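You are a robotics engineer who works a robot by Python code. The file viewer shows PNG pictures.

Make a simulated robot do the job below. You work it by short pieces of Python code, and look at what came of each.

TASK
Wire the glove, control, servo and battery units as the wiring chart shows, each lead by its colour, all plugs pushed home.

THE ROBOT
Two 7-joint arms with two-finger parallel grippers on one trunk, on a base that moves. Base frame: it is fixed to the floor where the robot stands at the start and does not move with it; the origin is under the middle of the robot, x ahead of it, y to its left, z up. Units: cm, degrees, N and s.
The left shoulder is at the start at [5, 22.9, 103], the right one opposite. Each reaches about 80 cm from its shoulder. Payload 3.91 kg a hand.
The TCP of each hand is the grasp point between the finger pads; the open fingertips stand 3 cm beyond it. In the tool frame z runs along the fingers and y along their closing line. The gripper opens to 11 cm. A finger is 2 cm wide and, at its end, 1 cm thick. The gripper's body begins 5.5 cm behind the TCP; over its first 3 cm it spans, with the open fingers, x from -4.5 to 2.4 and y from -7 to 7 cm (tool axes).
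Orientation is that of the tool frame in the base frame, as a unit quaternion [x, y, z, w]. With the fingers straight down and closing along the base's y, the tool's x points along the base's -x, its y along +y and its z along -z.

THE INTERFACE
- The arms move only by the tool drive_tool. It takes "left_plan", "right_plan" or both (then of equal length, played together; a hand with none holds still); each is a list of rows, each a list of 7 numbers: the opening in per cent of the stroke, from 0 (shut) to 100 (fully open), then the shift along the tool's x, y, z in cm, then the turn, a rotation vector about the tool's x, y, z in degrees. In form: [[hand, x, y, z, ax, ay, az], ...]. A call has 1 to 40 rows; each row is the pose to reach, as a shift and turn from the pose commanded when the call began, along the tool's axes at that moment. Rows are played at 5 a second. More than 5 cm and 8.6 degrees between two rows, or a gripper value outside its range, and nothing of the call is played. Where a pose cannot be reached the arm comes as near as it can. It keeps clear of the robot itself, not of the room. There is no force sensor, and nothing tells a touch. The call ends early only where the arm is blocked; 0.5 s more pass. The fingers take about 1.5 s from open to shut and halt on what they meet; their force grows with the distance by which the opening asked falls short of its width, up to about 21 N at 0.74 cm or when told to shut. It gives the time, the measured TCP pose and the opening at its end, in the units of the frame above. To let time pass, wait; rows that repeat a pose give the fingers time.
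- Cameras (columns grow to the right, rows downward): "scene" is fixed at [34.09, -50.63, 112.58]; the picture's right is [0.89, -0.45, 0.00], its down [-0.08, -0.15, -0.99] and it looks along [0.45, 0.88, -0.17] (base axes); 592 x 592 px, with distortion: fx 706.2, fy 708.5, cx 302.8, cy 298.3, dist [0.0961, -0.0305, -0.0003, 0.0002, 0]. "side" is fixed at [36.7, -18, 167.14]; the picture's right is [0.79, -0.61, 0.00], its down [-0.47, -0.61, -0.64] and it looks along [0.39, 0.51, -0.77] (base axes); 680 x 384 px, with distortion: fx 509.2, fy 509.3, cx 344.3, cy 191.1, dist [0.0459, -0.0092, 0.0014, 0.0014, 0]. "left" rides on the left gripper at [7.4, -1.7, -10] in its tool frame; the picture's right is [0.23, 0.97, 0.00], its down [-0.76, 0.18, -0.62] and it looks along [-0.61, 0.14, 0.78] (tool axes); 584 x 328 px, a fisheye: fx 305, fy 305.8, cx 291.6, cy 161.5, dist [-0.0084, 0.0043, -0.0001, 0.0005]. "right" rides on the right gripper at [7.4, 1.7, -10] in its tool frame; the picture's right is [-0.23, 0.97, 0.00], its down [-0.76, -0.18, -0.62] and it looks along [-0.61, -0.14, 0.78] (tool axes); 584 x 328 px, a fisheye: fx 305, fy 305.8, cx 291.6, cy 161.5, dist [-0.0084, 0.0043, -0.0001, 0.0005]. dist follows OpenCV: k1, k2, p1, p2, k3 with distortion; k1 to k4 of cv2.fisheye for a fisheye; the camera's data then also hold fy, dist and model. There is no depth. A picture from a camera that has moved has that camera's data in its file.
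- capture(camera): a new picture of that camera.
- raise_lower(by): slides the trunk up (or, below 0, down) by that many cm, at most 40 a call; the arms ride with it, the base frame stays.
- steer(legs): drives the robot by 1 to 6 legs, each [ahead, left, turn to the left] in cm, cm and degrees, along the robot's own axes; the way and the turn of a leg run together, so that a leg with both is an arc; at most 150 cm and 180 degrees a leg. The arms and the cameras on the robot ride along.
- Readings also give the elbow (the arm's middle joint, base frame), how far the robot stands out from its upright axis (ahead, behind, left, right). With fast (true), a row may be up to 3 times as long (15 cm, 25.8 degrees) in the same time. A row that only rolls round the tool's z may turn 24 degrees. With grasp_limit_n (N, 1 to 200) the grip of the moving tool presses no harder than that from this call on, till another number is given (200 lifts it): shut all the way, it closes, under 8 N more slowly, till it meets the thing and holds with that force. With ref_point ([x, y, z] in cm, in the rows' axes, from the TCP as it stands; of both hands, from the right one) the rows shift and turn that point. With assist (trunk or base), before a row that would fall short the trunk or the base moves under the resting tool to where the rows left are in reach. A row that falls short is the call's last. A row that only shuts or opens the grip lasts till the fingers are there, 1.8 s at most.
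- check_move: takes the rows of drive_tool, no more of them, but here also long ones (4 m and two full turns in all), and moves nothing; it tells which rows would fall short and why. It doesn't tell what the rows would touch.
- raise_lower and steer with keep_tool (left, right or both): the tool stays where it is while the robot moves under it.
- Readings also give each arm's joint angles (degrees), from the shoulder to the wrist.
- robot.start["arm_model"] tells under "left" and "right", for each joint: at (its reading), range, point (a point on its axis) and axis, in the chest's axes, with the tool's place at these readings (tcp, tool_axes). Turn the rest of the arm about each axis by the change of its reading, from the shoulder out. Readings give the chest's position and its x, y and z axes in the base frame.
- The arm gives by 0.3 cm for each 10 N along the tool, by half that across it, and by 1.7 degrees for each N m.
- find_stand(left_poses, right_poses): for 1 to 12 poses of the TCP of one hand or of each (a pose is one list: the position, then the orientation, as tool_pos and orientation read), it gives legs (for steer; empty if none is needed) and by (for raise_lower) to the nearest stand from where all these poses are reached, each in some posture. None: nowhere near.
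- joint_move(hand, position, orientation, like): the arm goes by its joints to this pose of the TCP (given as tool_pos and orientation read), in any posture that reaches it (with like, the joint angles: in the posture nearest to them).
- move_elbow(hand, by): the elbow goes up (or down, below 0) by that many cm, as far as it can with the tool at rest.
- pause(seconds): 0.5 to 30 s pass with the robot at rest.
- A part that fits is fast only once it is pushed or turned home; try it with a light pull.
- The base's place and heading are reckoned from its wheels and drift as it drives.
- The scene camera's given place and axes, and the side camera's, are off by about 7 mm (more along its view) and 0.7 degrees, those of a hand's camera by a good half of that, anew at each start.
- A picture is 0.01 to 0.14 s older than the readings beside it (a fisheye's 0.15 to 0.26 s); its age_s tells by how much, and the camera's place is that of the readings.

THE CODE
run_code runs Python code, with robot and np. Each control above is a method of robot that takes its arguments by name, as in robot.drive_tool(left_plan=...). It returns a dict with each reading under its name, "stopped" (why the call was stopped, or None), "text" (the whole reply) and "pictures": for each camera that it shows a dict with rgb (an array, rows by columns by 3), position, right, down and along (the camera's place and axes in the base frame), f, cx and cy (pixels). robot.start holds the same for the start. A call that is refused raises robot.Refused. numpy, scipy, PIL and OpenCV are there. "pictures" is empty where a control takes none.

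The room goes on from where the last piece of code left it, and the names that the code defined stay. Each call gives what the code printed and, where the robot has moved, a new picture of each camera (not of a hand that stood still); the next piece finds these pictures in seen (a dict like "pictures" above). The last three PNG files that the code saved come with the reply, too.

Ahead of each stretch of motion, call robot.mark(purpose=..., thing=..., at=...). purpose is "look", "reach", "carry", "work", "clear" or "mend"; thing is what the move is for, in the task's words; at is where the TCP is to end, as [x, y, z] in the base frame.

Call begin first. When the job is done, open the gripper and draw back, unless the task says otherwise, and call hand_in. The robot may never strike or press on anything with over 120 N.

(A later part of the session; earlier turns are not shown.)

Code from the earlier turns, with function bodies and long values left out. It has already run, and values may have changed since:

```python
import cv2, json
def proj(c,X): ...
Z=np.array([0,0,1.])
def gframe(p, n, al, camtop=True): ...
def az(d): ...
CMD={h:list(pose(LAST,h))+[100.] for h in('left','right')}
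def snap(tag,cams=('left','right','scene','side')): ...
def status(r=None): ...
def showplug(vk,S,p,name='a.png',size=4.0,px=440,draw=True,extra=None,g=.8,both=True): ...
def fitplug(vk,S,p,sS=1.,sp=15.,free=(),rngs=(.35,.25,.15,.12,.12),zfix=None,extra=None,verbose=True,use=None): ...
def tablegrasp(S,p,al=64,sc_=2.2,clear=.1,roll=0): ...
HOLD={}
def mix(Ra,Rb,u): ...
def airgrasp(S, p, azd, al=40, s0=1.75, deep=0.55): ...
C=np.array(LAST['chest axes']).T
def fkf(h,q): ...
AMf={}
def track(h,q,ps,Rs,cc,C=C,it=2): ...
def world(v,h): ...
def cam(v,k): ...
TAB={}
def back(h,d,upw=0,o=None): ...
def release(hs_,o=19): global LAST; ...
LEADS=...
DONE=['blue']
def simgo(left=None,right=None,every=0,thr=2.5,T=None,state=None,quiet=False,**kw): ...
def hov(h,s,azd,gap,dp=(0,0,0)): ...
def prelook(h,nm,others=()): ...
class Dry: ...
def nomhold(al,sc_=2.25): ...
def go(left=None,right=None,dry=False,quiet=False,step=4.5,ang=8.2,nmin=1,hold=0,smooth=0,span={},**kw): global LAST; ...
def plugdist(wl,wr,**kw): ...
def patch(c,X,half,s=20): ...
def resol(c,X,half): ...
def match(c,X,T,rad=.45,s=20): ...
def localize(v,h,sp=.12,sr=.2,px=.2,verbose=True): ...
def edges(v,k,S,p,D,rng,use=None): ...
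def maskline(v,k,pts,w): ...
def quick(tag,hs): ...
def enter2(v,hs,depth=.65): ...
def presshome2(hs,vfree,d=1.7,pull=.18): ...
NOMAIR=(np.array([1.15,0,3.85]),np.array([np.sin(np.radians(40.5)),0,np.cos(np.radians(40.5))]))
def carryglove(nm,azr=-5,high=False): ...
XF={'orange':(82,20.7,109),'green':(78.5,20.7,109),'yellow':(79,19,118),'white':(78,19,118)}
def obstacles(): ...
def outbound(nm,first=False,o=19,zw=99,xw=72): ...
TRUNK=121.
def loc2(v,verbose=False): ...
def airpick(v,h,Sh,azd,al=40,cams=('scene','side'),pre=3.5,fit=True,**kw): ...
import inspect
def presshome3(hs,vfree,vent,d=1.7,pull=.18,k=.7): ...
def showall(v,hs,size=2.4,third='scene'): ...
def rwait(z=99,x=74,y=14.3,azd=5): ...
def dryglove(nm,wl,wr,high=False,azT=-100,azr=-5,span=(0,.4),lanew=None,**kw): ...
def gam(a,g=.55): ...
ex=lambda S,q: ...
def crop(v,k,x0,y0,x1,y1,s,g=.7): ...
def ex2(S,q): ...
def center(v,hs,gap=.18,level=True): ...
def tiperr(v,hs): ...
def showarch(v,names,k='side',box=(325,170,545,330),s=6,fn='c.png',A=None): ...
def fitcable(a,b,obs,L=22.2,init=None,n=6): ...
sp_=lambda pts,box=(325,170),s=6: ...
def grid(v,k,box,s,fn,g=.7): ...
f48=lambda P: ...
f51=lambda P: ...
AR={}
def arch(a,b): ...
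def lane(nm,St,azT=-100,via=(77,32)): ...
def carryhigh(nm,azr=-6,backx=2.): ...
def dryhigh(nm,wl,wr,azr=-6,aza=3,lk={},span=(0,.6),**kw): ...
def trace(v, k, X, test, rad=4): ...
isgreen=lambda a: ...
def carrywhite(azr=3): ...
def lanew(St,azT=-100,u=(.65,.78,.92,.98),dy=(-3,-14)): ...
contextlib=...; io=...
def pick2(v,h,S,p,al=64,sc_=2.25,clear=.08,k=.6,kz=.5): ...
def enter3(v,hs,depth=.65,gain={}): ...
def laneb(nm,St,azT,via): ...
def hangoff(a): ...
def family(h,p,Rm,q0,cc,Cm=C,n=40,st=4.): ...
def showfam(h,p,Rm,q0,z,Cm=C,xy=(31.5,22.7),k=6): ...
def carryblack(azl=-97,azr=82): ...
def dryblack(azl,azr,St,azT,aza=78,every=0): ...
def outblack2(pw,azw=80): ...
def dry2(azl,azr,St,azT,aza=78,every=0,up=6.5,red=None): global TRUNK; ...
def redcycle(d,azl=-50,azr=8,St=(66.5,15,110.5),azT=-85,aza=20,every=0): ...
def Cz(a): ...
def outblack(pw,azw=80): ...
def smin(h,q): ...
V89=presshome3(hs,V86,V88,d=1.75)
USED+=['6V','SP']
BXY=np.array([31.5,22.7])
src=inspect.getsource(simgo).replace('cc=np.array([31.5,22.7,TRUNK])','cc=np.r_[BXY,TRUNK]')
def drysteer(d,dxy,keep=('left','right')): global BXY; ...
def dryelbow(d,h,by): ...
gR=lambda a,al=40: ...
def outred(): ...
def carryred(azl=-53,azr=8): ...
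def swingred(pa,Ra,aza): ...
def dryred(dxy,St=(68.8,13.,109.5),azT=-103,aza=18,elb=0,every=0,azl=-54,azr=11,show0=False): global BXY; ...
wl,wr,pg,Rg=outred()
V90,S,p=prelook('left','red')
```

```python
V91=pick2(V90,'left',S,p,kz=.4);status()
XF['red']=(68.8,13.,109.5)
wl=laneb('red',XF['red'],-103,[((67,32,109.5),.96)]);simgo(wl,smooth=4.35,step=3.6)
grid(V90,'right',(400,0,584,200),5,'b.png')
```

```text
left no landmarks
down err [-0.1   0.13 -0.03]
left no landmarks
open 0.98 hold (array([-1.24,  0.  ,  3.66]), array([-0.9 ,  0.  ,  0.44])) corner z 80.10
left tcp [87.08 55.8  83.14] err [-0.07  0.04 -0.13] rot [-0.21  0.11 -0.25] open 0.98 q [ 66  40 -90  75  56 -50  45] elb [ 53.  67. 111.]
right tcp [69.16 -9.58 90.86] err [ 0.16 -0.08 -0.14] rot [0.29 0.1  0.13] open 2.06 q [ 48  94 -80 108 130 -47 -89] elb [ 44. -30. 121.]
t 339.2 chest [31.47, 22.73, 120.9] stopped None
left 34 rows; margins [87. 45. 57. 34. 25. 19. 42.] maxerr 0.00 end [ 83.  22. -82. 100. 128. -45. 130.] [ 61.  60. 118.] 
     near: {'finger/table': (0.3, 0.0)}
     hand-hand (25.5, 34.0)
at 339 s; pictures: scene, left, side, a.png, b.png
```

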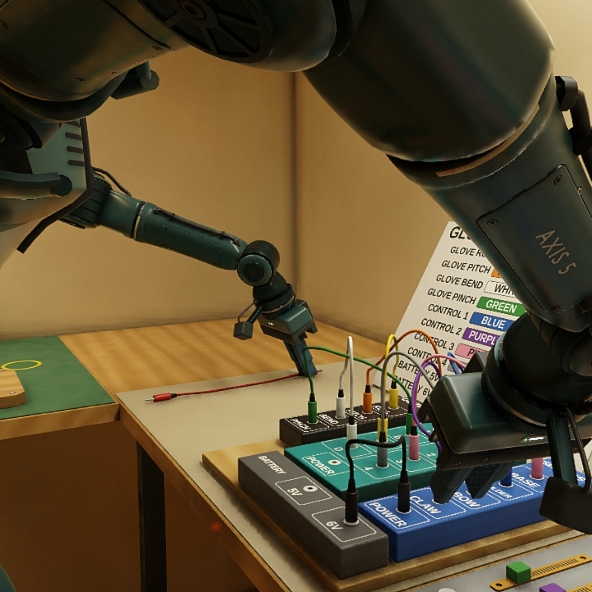

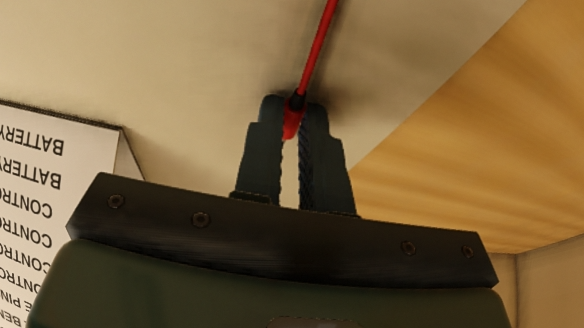

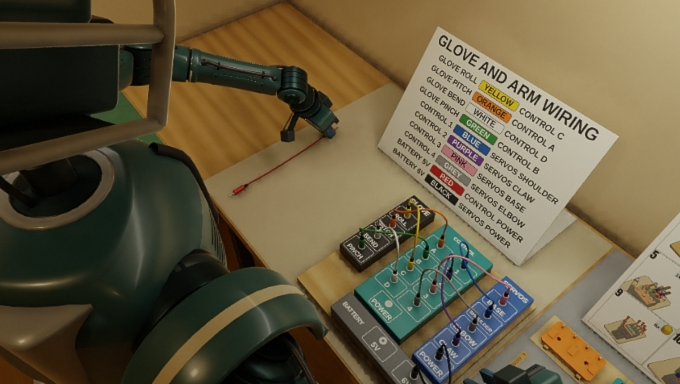

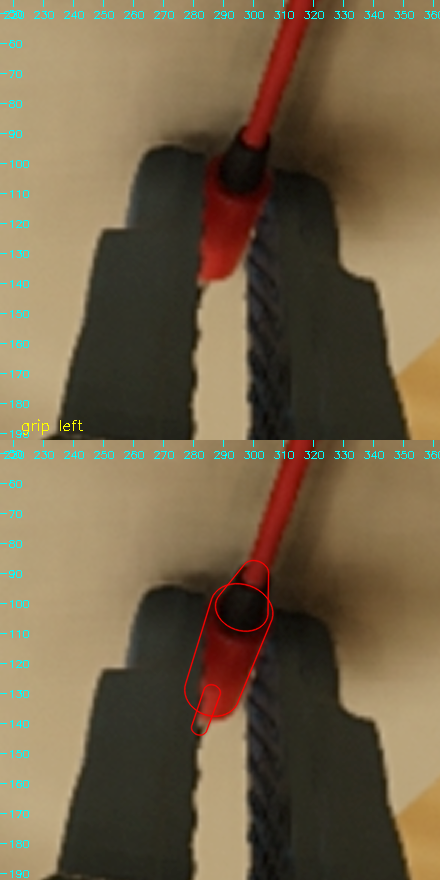

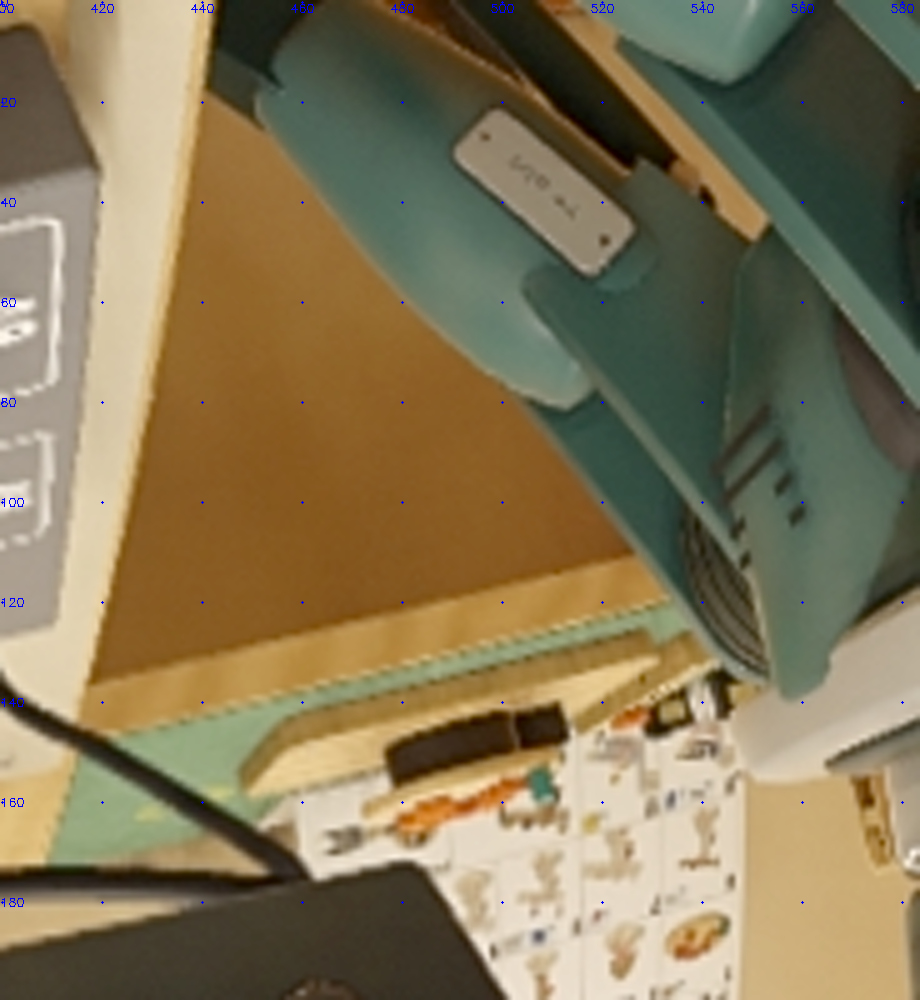

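```python
HOLD['left']=(np.array([-1.28,0,3.63]),HOLD['left'][1])
wl=laneb('red',XF['red'],-103,[((67,32,109.5),.96)])
robot.mark(purpose='carry',thing='red lead',at=[float(x) for x in wl[-1][0]])
go(wl,smooth=4.35,step=3.6)
V92=snap('lifted');loc2(V92,True)
with Dry() as d:
    B0=BXY.copy();drysteer(d,np.array([-9,-17.]));dryelbow(d,'left',-10);BXY=B0
```

```text
left tcp [ 69.35  15.73 112.48] err [-0.06  0.09  0.25] rot [-0.23  0.13 -0.3 ] open 0.98 q [ 83  22 -83 100 130 -45 129] elb [ 61.  60. 118.]
right tcp [69.18 -9.56 90.89] err [ 0.18 -0.06 -0.11] rot [0.29 0.1  0.13] open 2.06 q [ 49  94 -81 108 130 -47 -88] elb [ 44. -30. 121.]
t 346.5 chest [31.49, 22.76, 120.92] stopped None
left loc n 0 + 13 d [-0.04  0.09 -0.08  0.18  0.04 -0.09] med 0.05 act-cmd [-0.06  0.29  0.1 ] [-0.08  0.12 -0.45]
right loc n 0 + 14 d [-0.02 -0.03 -0.01  0.02  0.05 -0.03] med 0.05 act-cmd [ 0.13 -0.15 -0.09] [0.26 0.09 0.02]
  steer left margins [86. 45. 64. 44. 24. 43. 42.] err 0.00 [ 80.  35. -75.  81. 140. -72. 108.] [ 48.  49. 117.]
  steer right margins [112.  52.  66.  34.  34.  69.  84.] err 0.00 [ 58.  65. -79. 105. 102. -46. -49.] [ 47. -42. 113.]
  elbow left [ 58.  21. -35.  81. 109. -93. 122.] [ 49.  42. 107.]
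at 347 s; pictures: scene, left, side
```

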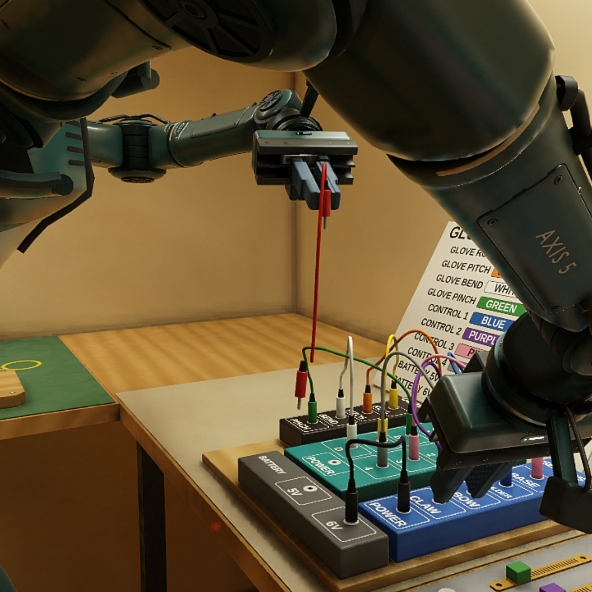

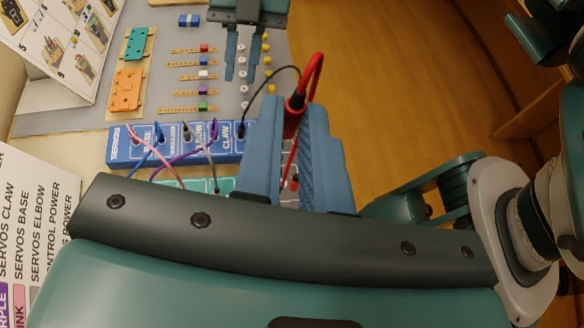

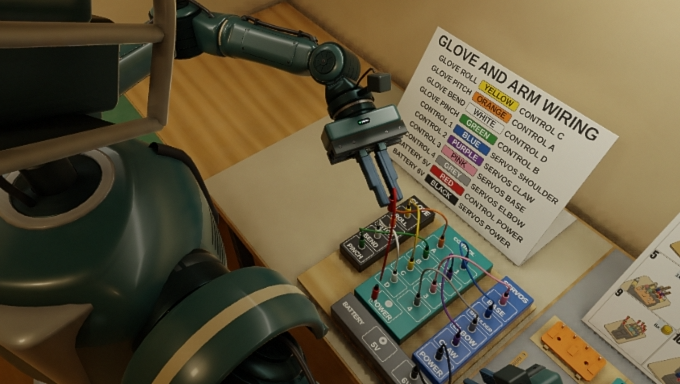

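```python
robot.mark(purpose='carry',thing='red lead: stand for 5V and control POWER',at=[float(x) for x in CMD['left'][0]])
LAST=robot.steer(legs=[[-11.2,-15.6,0]],keep_tool='both');print(LAST['text']);status()
```

```text
time_s: 351.3
left_tool_pos: [69.24, 15.72, 112.22]
left_orientation: [-0.526, 0.663, -0.33, -0.418]
left_opening: 0.98
left_joint angles: [79.6, 34.9, -74.2, 80.7, 140.1, -73.4, 108.0]
left_elbow: [47.9, 48.54, 116.45]
right_tool_pos: [69.12, -9.87, 90.97]
right_orientation: [-0.619, 0.709, 0.225, 0.252]
right_opening: 2.06
right_joint angles: [61.6, 65.6, -83.4, 104.5, 104.5, -44.4, -50.4]
right_elbow: [47.15, -42.08, 113.82]
trunk travel left (down, up): [-42.9, 7.4]
robot x, y, heading: [22.12, 5.22, 7.8]
stands out: [59.4, 29.5, 46.1, 56.7]
chest position: [22.47, 5.38, 120.95]
chest axes: [[0.9907, 0.1362, -0.0002], [-0.1362, 0.9907, 0.0], [0.0002, 0.0, 1.0]]
left tcp [ 69.24  15.72 112.22] err [-0.17  0.08 -0.01] rot [-0.19  0.17 -0.22] open 0.98 q [ 80  35 -74  81 140 -73 108] elb [ 48.  49. 116.]
right tcp [69.12 -9.87 90.97] err [ 0.12 -0.37 -0.03] rot [0.18 0.1  0.39] open 2.06 q [ 62  66 -83 104 104 -44 -50] elb [ 47. -42. 114.]
t 351.3 chest [22.47, 5.38, 120.95] stopped None
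at 351 s; pictures: scene, side
```

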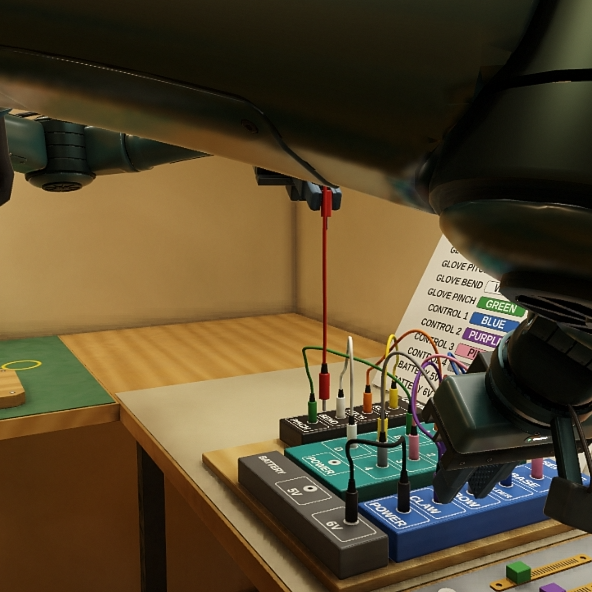

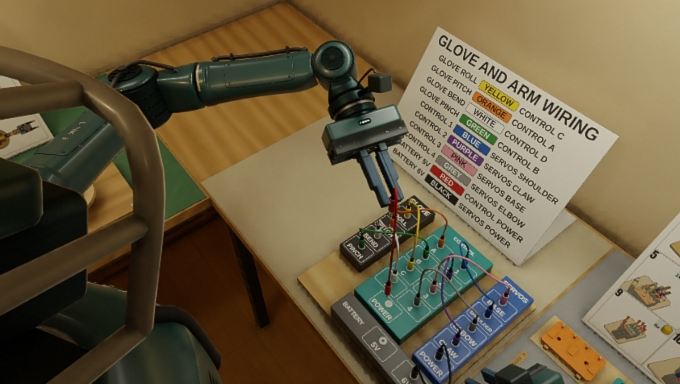

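```python
BXY=np.array([22.47,5.38])
V93=snap('stand');loc2(V93,True)
def rest(d,Sh,aza=18,azl=-54,azr=11):
    pa,Ra=airgrasp(Sh,-Z,aza)
    print('-- swing',Sh);d.go(right=swingred(pa,Ra,aza),step=4.)
    print('-- air');d.go(right=[(pa-2.6*az(aza)+.1*Z,Ra,36),(pa,Ra,27)],step=2.2);HOLD['right']=NOMAIR;CMD['right'][2]=0
    a,b=carryred(azl,azr)
    print('-- carry');plugdist(a,b,step=3.2);d.go(a,b,step=3.2,span={'right':(0,.6)})
def swingred(pa,Ra,aza):
    return [(np.array([68,-10.5,97]),gR(74),19),(np.array([66.3,-7.5,102]),gR(58),19),(np.array([64.3,0,102.5]),gR(36),22),(np.array([62,6.5,99.5]),gR(aza+4),36),(pa-4.2*az(aza)+.3*Z,Ra,36)]
Sg=world(V93,'left')[0]+hangoff(-103)
for e in (0,-8):
  with Dry() as d:
    if e:dryelbow(d,'left',e)
    rest(d,Sg)
AR['black']=fitcable('SP','6V',[(cam(V93,'scene'),[(352,478),(351,464),(347,452),(348,443),(357,440),(375,444),(393,445),(403,440),(405,455),(404,468)]),(cam(V90,'right'),[(395,125),(402,140),(430,154),(458,174),(420,176),(370,178)]),(cam(V92,'left'),[(250,100),(262,82),(280,69),(295,67),(301,75)])],n=6,init=AR['black'])
showarch(V93,['black'],'scene',(300,400,460,540),6,'a.png',A=AR)
```

```text
left loc n 1 + 13 d [ 0.07  0.03 -0.09  0.03 -0.12 -0.05] med 0.04 act-cmd [-0.04  0.11 -0.03] [-0.19  0.02 -0.29]
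right loc n 0 + 15 d [ 0.2   0.11 -0.01  0.08 -0.   -0.12] med 0.03 act-cmd [ 0.31 -0.28 -0.12] [0.29 0.09 0.21]
-- swing [66.85 10.46 91.41]
right 12 rows; margins [97. 47. 56.  7. 61. 21. 84.] maxerr 0.00 end [ 64.  24. -91. 127.  24. -94.  88.] [ 58. -24. 108.] 
     near: {'finger/black': (2.5, 2.0)}
     hand-hand (8.7, 10.0)
-- air
right 2 rows; margins [105.  46.  56.  17. 138.  21.  84.] maxerr 0.00 end [ 65.  23. -89. 119.  26. -88.  84.] [ 58. -24. 109.] 
     near: {}
     hand-hand (7.3, 2.0)
-- carry
plug distance [18.4, 18.3, 17.8, 17.1, 16.3, 15.3, 14.3, 13.3, 12.1, 10.5, 8.9, 7.6, 7.1, 7.0]
left 13 rows; margins [89. 58. 37. 33. 24. 42.  1.] maxerr 0.66 end [ 37.  40. -68. 104.  58. -20. 169.] [ 37.  49. 101.] 
     near: {'palm/green': (1.7, 12.0), 'finger/units': (2.3, 13.0)}
right 13 rows; margins [105.  46.  51.  20. 138.  21.  78.] maxerr 0.00 end [ 58.  26. -96. 122.  15. -91.  94.] [ 56. -25. 106.] 
     near: {}
     hand-hand (2.4, 11.5)
  elbow left [ 61.  25. -41.  81. 115. -89. 120.] [ 48.  44. 108.]
-- swing [66.85 10.46 91.41]
right 12 rows; margins [97. 47. 56.  7. 61. 21. 84.] maxerr 0.00 end [ 64.  24. -91. 127.  24. -94.  88.] [ 58. -24. 108.] 
     near: {'finger/black': (2.5, 2.0)}
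     hand-hand (8.7, 10.0)
-- air
right 2 rows; margins [105.  46.  56.  17. 138.  21.  84.] maxerr 0.00 end [ 65.  23. -89. 119.  26. -88.  84.] [ 58. -24. 109.] 
     near: {}
     hand-hand (7.3, 2.0)
-- carry
plug distance [18.4, 18.3, 17.8, 17.1, 16.3, 15.3, 14.3, 13.3, 12.1, 10.5, 8.9, 7.6, 7.1, 7.0]
left 13 rows; margins [89. 48. 98. 33. 49. 26. 14.] maxerr 0.00 end [ 23.  33. -49. 104.  62. -32. 154.] [34. 46. 97.] 
     near: {'palm/green': (1.7, 12.0), 'finger/units': (2.3, 13.0)}
right 13 rows; margins [105.  46.  51.  20. 138.  21.  78.] maxerr 0.00 end [ 58.  26. -96. 122.  15. -91.  94.] [ 56. -25. 106.] 
     near: {}
     hand-hand (2.4, 11.5)
cost 250.4 len 25.0
[[69.2, -1.0, 87.6], [68.2, -1.3, 89.9], [67.1, -3.2, 91.3], [65.9, -5.2, 92.5], [63.7, -5.3, 94.2], [61.4, -5.0, 93.1], [61.6, -5.3, 91.7], [63.6, -5.2, 92.0], [63.5, -3.2, 92.2], [63.6, -1.3, 89.9]]
at 352 s; pictures: a.png
```

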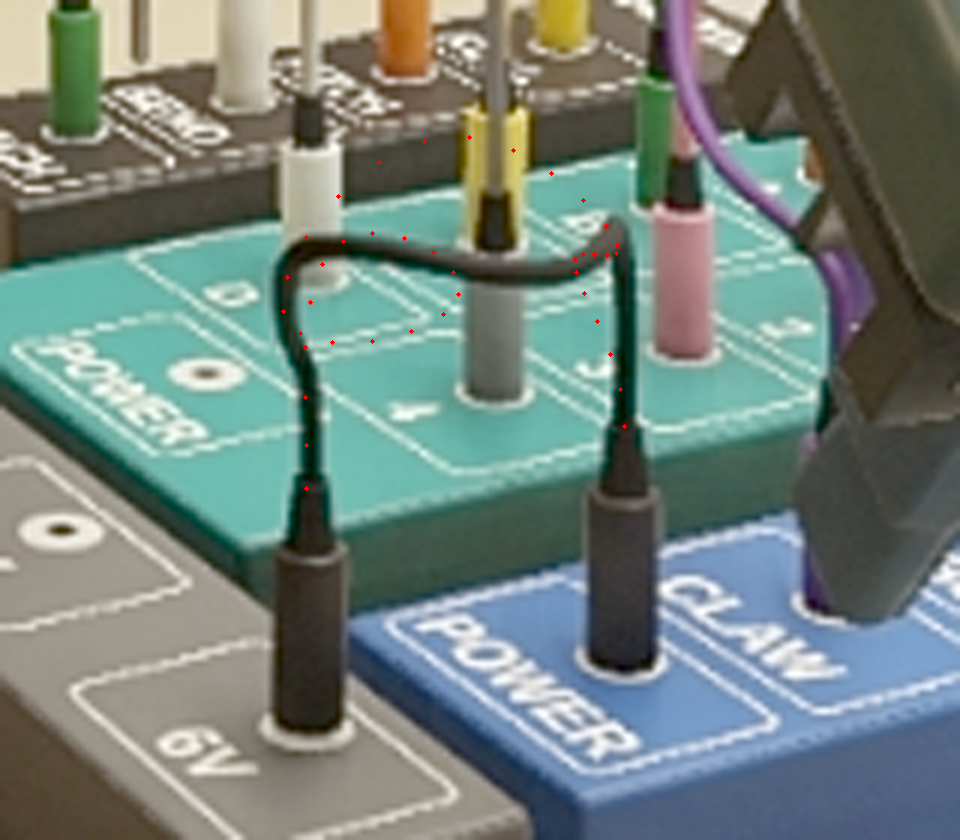

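```python
import inspect
status()
```

```text
left tcp [ 69.24  15.72 112.22] err [-0.17  0.08 -0.01] rot [-0.19  0.17 -0.22] open 0.98 q [ 80  35 -74  81 140 -73 108] elb [ 48.  49. 116.]
right tcp [69.12 -9.87 90.97] err [ 0.12 -0.37 -0.03] rot [0.18 0.1  0.39] open 2.06 q [ 62  66 -83 104 104 -44 -50] elb [ 47. -42. 114.]
t 351.3 chest [22.47, 5.38, 120.95] stopped None
at 352 s; pictures: none, as the robot has not moved
```

```python
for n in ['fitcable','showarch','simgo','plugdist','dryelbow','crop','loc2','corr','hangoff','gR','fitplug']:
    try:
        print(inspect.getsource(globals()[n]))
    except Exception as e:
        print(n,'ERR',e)
v=snap('before elbow')
from PIL import Image
Image.fromarray(v['scene']['rgb']).resize((1184,1184),Image.LANCZOS).save('a.png') if 'scene' in v else print(v.keys())
print(type(v),v.keys())
```

```text
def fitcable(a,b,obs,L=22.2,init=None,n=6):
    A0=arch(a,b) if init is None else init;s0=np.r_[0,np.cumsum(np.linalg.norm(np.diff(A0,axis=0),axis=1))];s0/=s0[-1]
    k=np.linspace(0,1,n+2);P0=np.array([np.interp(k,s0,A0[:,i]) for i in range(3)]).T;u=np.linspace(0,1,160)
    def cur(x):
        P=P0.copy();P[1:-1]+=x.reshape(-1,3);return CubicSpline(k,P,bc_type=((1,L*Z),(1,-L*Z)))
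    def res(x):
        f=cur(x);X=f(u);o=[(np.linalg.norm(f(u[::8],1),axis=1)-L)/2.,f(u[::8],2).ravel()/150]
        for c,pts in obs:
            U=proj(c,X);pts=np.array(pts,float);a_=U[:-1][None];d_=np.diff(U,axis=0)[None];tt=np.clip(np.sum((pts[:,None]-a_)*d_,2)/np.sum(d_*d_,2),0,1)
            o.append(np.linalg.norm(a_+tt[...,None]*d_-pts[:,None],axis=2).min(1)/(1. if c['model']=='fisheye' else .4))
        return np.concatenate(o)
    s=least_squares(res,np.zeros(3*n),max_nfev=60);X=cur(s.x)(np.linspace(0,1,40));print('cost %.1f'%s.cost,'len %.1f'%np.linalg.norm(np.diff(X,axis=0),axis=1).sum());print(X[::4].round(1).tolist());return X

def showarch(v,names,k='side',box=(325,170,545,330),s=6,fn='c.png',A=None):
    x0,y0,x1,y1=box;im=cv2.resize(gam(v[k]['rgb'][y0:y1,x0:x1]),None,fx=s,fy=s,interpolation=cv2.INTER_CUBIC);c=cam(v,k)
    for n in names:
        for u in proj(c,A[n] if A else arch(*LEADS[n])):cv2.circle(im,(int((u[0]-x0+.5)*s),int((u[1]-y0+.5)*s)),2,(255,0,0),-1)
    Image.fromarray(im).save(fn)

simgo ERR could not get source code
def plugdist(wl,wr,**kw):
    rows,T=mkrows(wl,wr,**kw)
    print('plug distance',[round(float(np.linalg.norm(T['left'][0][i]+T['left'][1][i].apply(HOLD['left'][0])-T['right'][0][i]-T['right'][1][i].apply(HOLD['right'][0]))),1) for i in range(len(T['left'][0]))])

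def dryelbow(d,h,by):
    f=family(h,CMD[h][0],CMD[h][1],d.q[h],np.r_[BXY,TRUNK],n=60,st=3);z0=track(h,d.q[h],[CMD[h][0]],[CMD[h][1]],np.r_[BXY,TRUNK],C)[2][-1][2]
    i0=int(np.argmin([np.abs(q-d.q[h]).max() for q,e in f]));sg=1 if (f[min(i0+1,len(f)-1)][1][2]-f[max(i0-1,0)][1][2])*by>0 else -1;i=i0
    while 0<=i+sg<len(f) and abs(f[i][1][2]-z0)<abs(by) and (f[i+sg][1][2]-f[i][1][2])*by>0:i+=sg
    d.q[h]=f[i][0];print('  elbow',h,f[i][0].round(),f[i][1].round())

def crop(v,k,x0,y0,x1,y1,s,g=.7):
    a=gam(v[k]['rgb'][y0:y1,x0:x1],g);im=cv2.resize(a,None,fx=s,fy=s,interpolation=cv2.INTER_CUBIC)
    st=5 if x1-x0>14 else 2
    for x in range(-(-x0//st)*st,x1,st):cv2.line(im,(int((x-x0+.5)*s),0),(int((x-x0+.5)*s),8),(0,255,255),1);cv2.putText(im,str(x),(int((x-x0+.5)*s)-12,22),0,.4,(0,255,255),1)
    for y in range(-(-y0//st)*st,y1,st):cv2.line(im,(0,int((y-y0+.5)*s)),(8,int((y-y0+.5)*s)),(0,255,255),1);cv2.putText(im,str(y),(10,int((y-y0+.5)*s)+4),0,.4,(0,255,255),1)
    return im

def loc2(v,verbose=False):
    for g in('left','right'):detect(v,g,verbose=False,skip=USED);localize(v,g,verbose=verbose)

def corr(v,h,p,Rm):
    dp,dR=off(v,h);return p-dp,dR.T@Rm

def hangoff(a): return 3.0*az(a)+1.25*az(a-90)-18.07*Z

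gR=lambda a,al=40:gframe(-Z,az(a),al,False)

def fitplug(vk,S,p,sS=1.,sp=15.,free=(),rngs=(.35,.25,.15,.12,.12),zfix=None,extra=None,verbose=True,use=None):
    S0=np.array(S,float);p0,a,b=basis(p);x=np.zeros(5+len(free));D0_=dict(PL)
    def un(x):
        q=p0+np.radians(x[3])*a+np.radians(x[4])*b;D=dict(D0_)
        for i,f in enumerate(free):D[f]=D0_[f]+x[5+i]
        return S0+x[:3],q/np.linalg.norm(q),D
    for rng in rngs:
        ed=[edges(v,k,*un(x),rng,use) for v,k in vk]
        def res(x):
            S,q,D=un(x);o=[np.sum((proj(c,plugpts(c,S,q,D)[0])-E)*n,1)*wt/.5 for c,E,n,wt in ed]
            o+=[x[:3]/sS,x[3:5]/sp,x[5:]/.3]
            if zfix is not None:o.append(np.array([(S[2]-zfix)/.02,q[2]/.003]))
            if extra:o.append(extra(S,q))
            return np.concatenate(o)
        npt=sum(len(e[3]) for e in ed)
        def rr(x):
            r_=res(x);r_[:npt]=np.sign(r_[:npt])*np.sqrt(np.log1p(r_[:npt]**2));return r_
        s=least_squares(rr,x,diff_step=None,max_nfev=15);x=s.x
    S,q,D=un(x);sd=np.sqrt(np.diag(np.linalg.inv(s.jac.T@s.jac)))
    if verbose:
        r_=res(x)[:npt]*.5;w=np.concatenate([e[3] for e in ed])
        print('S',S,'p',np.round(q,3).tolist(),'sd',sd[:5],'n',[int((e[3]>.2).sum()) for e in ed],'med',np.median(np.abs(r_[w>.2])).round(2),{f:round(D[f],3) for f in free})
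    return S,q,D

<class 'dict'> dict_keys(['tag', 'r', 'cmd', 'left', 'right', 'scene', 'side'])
at 352 s; pictures: a.png
```

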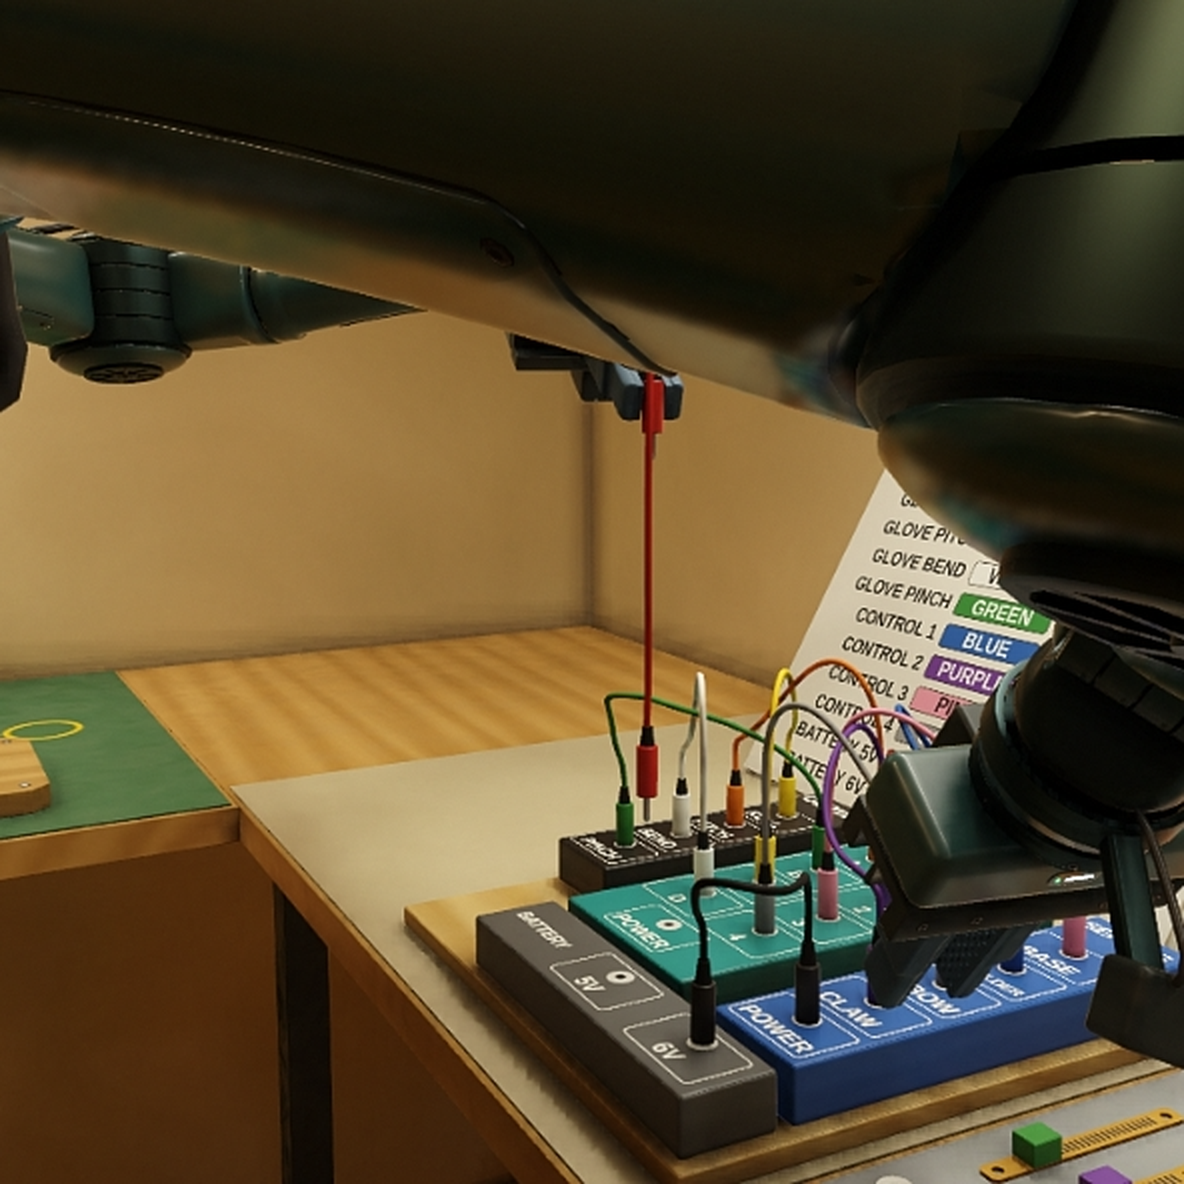

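```python
Image.fromarray(cv2.resize(gam(v['right']['rgb']),None,fx=2.4,fy=2.4,interpolation=cv2.INTER_CUBIC)).save('a.png')
Image.fromarray(cv2.resize(gam(v['side']['rgb'][130:384,250:640]),None,fx=3.5,fy=3.5,interpolation=cv2.INTER_CUBIC)).save('b.png')
Image.fromarray(cv2.resize(gam(v['left']['rgb']),None,fx=2.4,fy=2.4,interpolation=cv2.INTER_CUBIC)).save('c.png')
print(AR['black'][::4].round(1))
```

```text
[[69.2 -1.  87.6]
 [68.2 -1.3 89.9]
 [67.1 -3.2 91.3]
 [65.9 -5.2 92.5]
 [63.7 -5.3 94.2]
 [61.4 -5.  93.1]
 [61.6 -5.3 91.7]
 [63.6 -5.2 92. ]
 [63.5 -3.2 92.2]
 [63.6 -1.3 89.9]]
at 352 s; pictures: a.png, b.png, c.png
```

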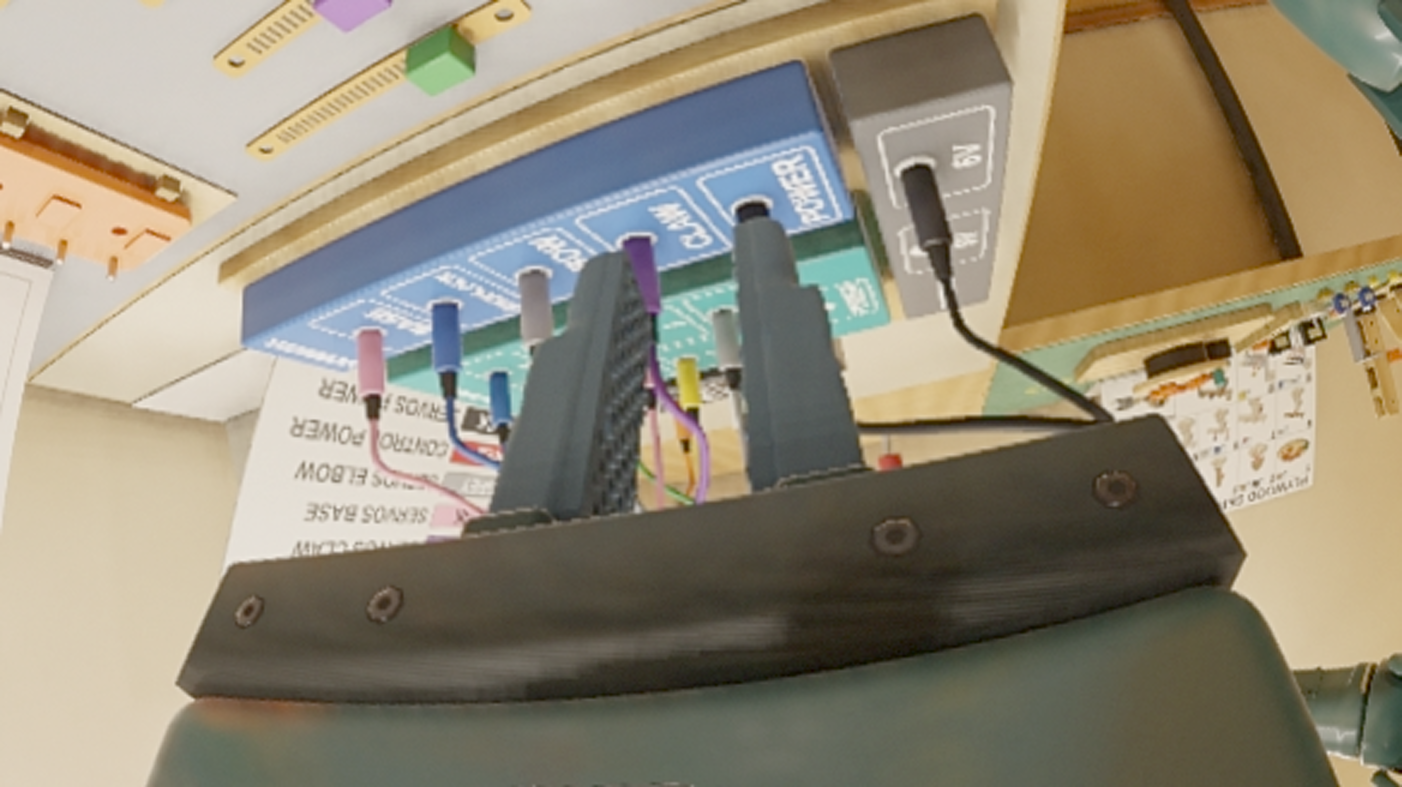

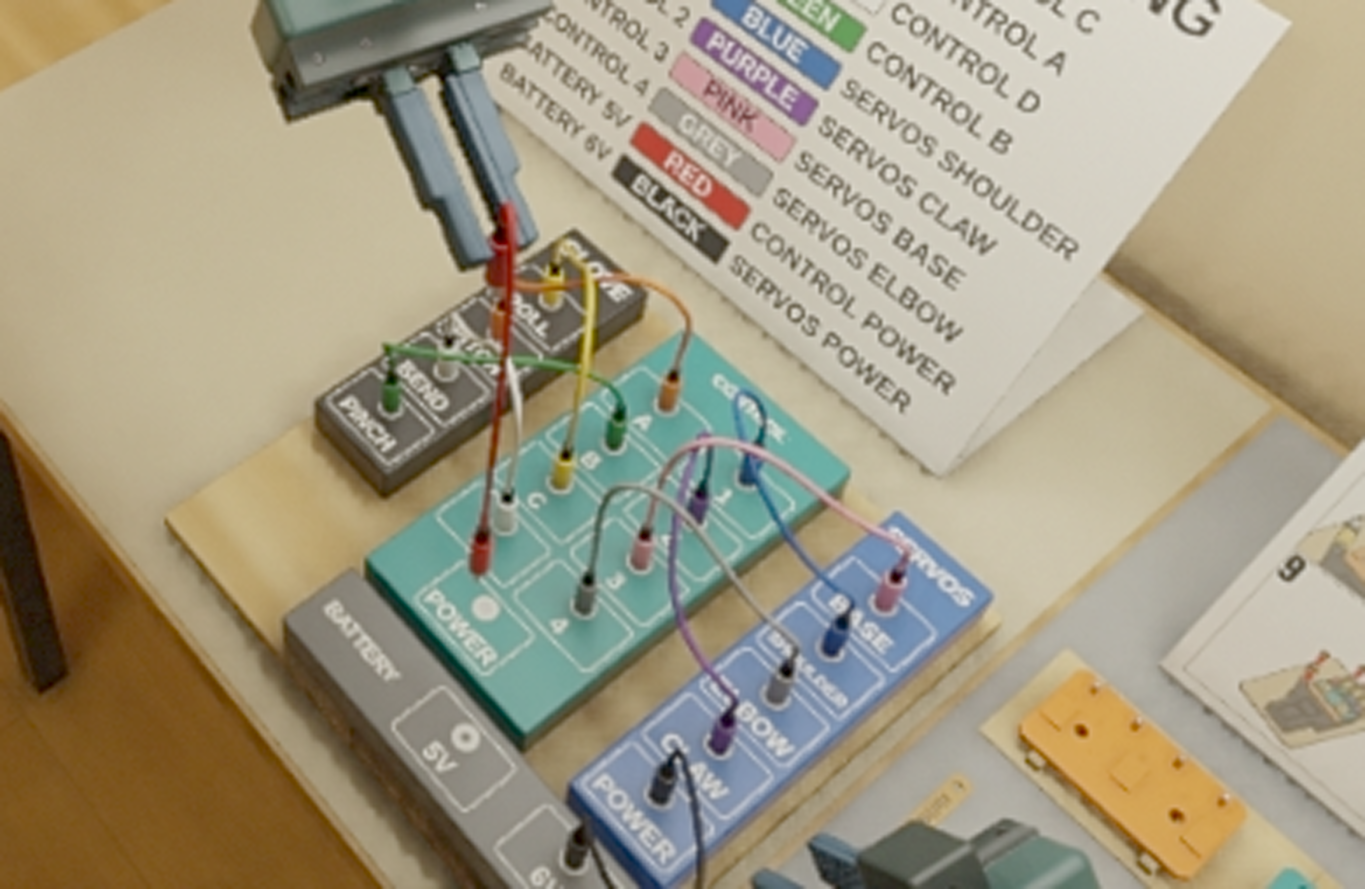

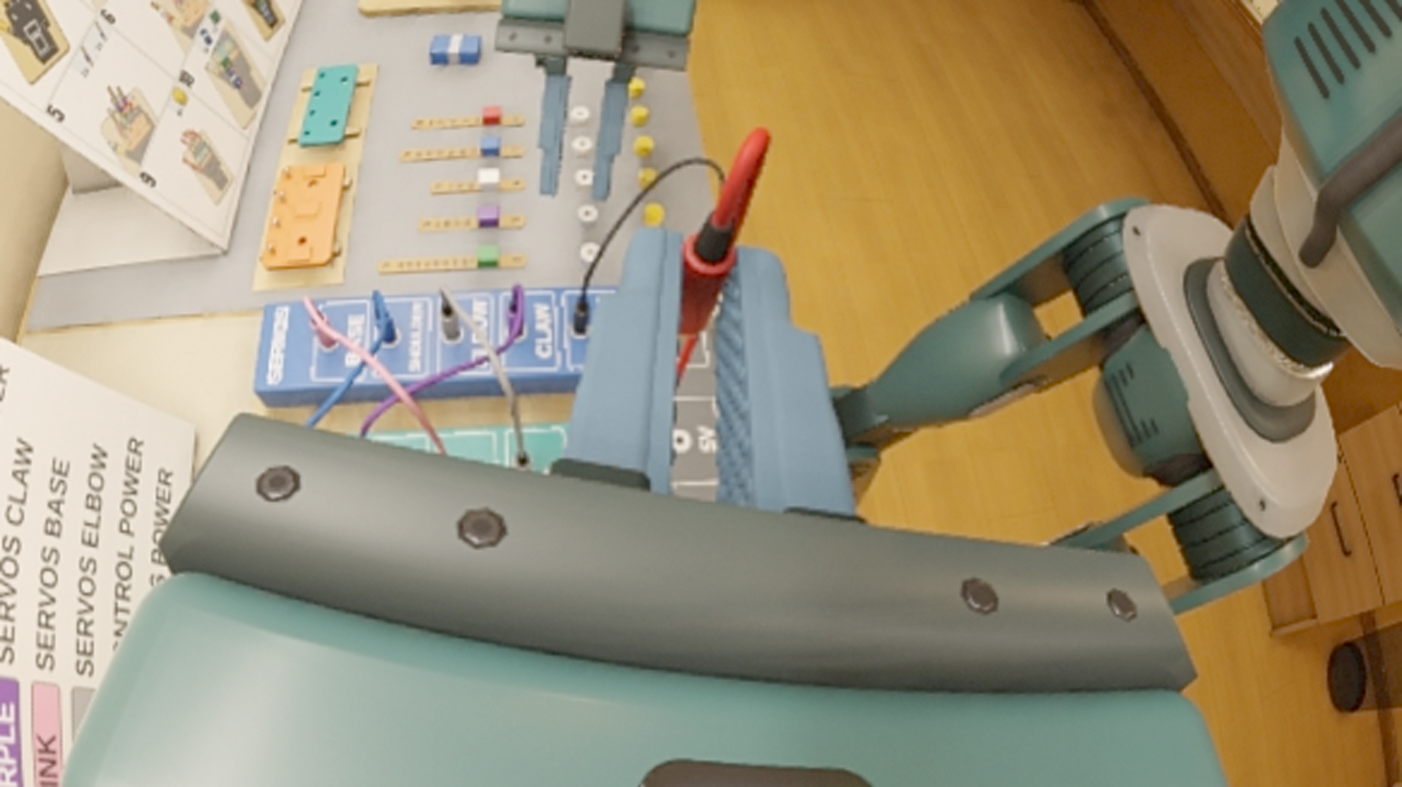

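```python
loc2(v,True)
f24=lambda L:[((x+.5)/2.4-.5,(y+.5)/2.4-.5) for x,y in L]
obs=[(cam(v,'left'),f24([(586,285),(598,255),(615,225),(640,193),(665,172),(695,160),(715,165),(722,180)])),
(cam(v,'right'),f24([(948,290),(960,328),(1000,357),(1050,385),(1100,412),(865,428),(920,426),(1000,422),(1060,420)])),
(cam(v,'scene'),[((x+.5)/2-.5,(y+.5)/2-.5) for x,y in [(703,950),(700,925),(694,895),(700,884),(720,882),(750,887),(780,890),(800,886),(805,875),(808,900),(807,925)]]),
(cam(v,'side'),[(250+(x+.5)/3.5-.5,130+(y+.5)/3.5-.5) for x,y in [(678,755),(690,785),(700,840),(700,885),(590,835),(605,880)]])]
init=np.array([[69.2,-1,87.6],[69.1,-1.5,90],[68.5,-4,91.5],[67,-6.5,92.5],[64.5,-8.3,93],[63,-7,93],[63,-4.5,92],[63.6,-1.5,90],[63.9,-.8,87.6]])
print(LEADS['black'])
X=fitcable('SP','6V',obs,init=init) if LEADS['black'][0]=='SP' else fitcable('6V','SP',obs,init=init[::-1])
ims=[]
for k,box,s in(('left',(220,40,330,150),5),('right',(300,60,500,200),4),('scene',(320,410,430,520),5)):
    x0,y0,x1,y1=box;im=cv2.resize(gam(v[k]['rgb'][y0:y1,x0:x1]),None,fx=s,fy=s,interpolation=cv2.INTER_CUBIC)
    for u in proj(cam(v,k),X):cv2.circle(im,(int((u[0]-x0+.5)*s),int((u[1]-y0+.5)*s)),2,(255,0,0),-1)
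    ims.append(im[:550])
Image.fromarray(np.hstack(ims)).save('a.png')
```

```text
left loc n 1 + 13 d [ 0.07  0.03 -0.09  0.03 -0.13 -0.06] med 0.04 act-cmd [-0.04  0.11 -0.03] [-0.19  0.02 -0.29]
right loc n 0 + 15 d [ 0.2   0.11 -0.01  0.08 -0.   -0.12] med 0.03 act-cmd [ 0.31 -0.28 -0.12] [0.29 0.09 0.21]
('SP', '6V')
cost 27.0 len 21.9
[[69.2, -1.0, 87.6], [68.9, -1.4, 89.8], [67.8, -2.7, 91.4], [66.5, -4.5, 92.1], [64.9, -6.2, 92.4], [62.8, -6.7, 93.1], [61.5, -5.6, 93.1], [61.8, -3.6, 92.2], [62.8, -2.0, 90.9], [63.7, -1.1, 89.2]]
at 352 s; pictures: a.png
```

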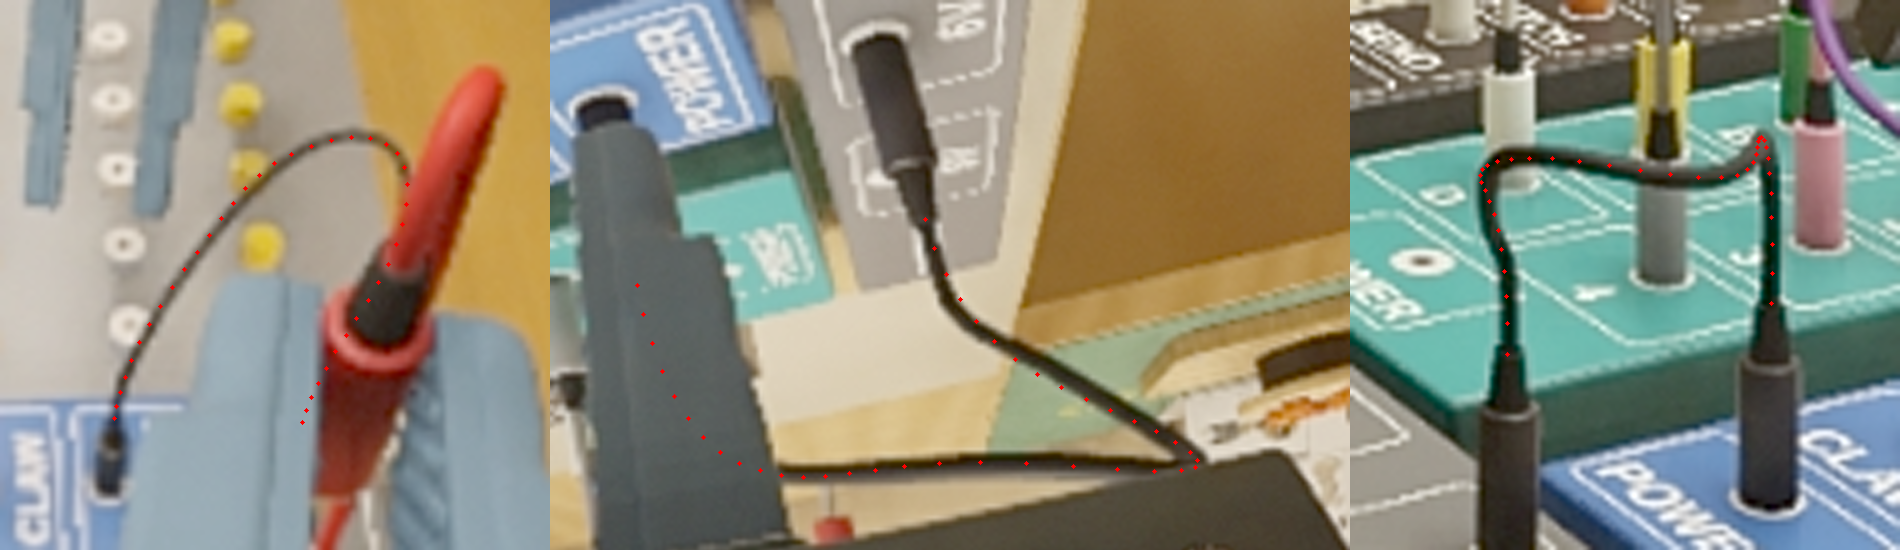

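```python
AR['black']=X
Sh,p_,_=fitplug([(v,'scene'),(v,'side')],Sg,-Z,sp=2,rngs=(.35,.25,.15,.12))
showplug([(v,k) for k in('scene','side','right')],Sh,-Z,size=3.5)
pa,Ra=airgrasp(Sh,-Z,18)
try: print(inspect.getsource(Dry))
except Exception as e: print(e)
d=Dry();dryelbow(d,'left',-10)
d.go(right=swingred(pa,Ra,18),step=4.)
```

```text
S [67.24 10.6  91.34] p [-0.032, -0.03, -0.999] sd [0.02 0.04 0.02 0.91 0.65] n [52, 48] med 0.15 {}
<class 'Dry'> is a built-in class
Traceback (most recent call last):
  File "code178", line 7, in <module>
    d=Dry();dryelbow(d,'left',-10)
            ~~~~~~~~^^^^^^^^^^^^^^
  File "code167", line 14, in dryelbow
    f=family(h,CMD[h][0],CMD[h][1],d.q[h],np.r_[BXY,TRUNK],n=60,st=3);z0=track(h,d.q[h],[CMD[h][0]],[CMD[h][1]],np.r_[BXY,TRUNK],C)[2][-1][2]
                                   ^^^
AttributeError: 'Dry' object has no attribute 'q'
at 352 s; pictures: a.png
```

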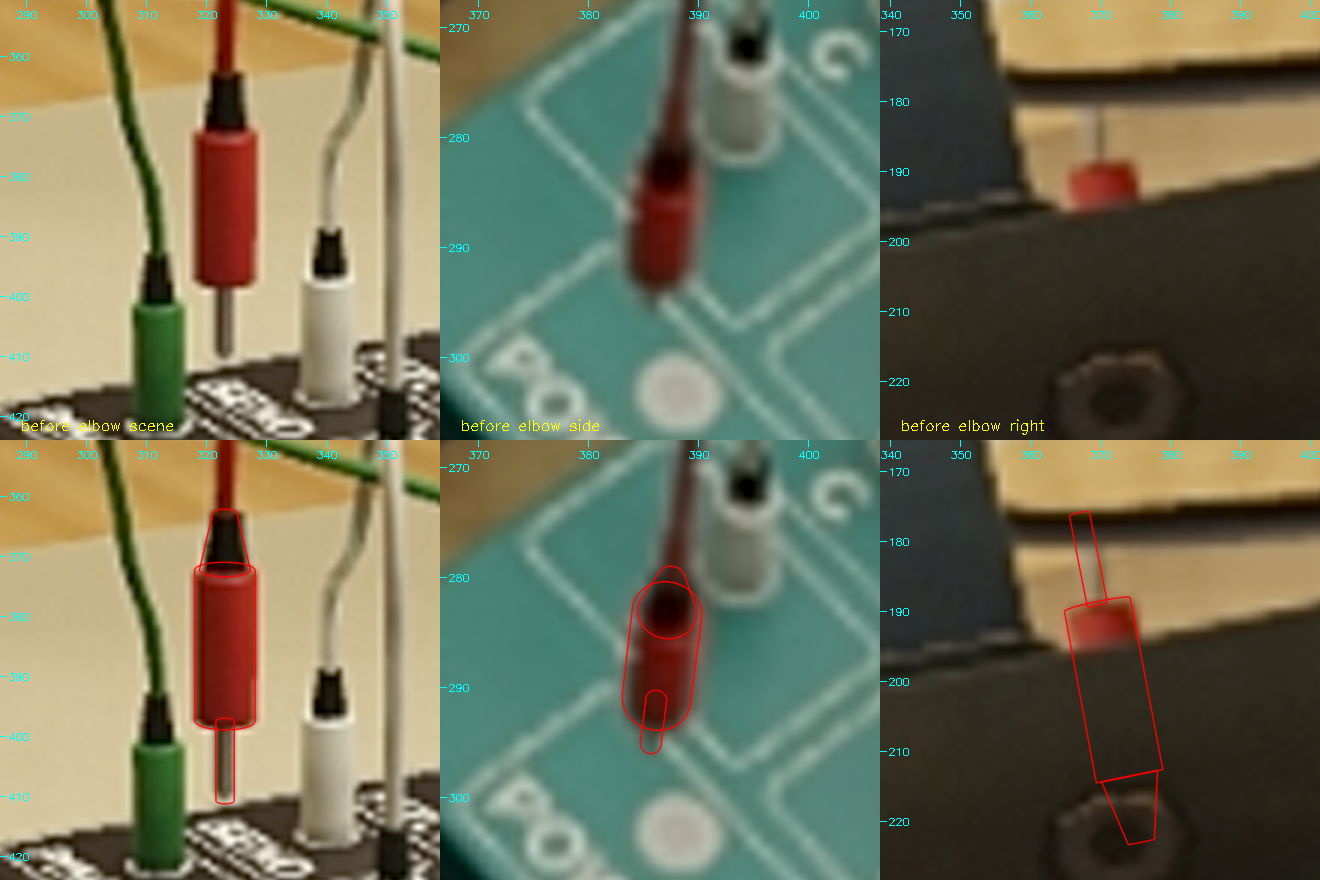

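```python
print([m for m in dir(Dry) if not m.startswith('__') or m in('__enter__','__exit__')])
print({h:CMD[h][0] for h in CMD})
with Dry() as d:
    dryelbow(d,'left',-10)
    d.go(right=swingred(pa,Ra,18),step=4.)
    d.go(right=[(pa,Ra,0)],step=2.2)
    Hs=dict(HOLD)
    t,Rm=pa,Ra;HOLD['right']=(Rm.T@(Sh-t),Rm.T@-Z)
    wl,wr=carryred(-54,11);plugdist(wl,wr,step=3.,span={'right':(0,.6)})
    d.go(wl,wr,step=3.,span={'right':(0,.6)})
    HOLD.update(Hs)
print({h:CMD[h][0] for h in CMD})
```

```text
['__enter__', '__exit__', 'elbow', 'go']
{'left': array([ 69.41,  15.64, 112.23]), 'right': array([69. , -9.5, 91. ])}
  elbow left [ 57.  21. -34.  81. 109. -94. 122.] [ 48.  42. 107.]
right 12 rows; margins [97. 47. 56.  7. 61. 21. 85.] maxerr 0.00 end [ 64.  24. -91. 126.  24. -94.  87.] [ 58. -24. 108.] 
     near: {'finger/black': (2.3, 1.0)}
     hand-hand (8.6, 10.0)
right 2 rows; margins [104.  46.  56.  18. 138.  21.  85.] maxerr 0.00 end [ 66.  23. -89. 118.  26. -88.  83.] [ 58. -23. 109.] 
     near: {}
     hand-hand (7.0, 2.0)
plug distance [18.4, 18.4, 18.3, 18.3, 18.1, 17.8, 17.6, 17.0, 15.9, 14.0, 11.7, 9.5, 7.9, 7.1, 7.0]
left 14 rows; margins [ 82.  44. 108.  33.  55.  21.  21.] maxerr 0.00 end [ 16.  27. -39. 104.  61. -39. 146.] [32. 43. 94.] 
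     near: {'palm/green': (1.7, 12.5), 'finger/units': (2.3, 14.0)}
right 14 rows; margins [104.  46.  52.  20. 138.  21.  79.] maxerr 0.00 end [ 58.  26. -95. 121.  15. -91.  93.] [ 56. -25. 106.] 
     near: {'finger/units': (2.5, 14.0)}
     hand-hand (2.3, 12.5)
{'left': array([ 69.41,  15.64, 112.23]), 'right': array([69. , -9.5, 91. ])}
at 352 s; pictures: none, as the robot has not moved
```

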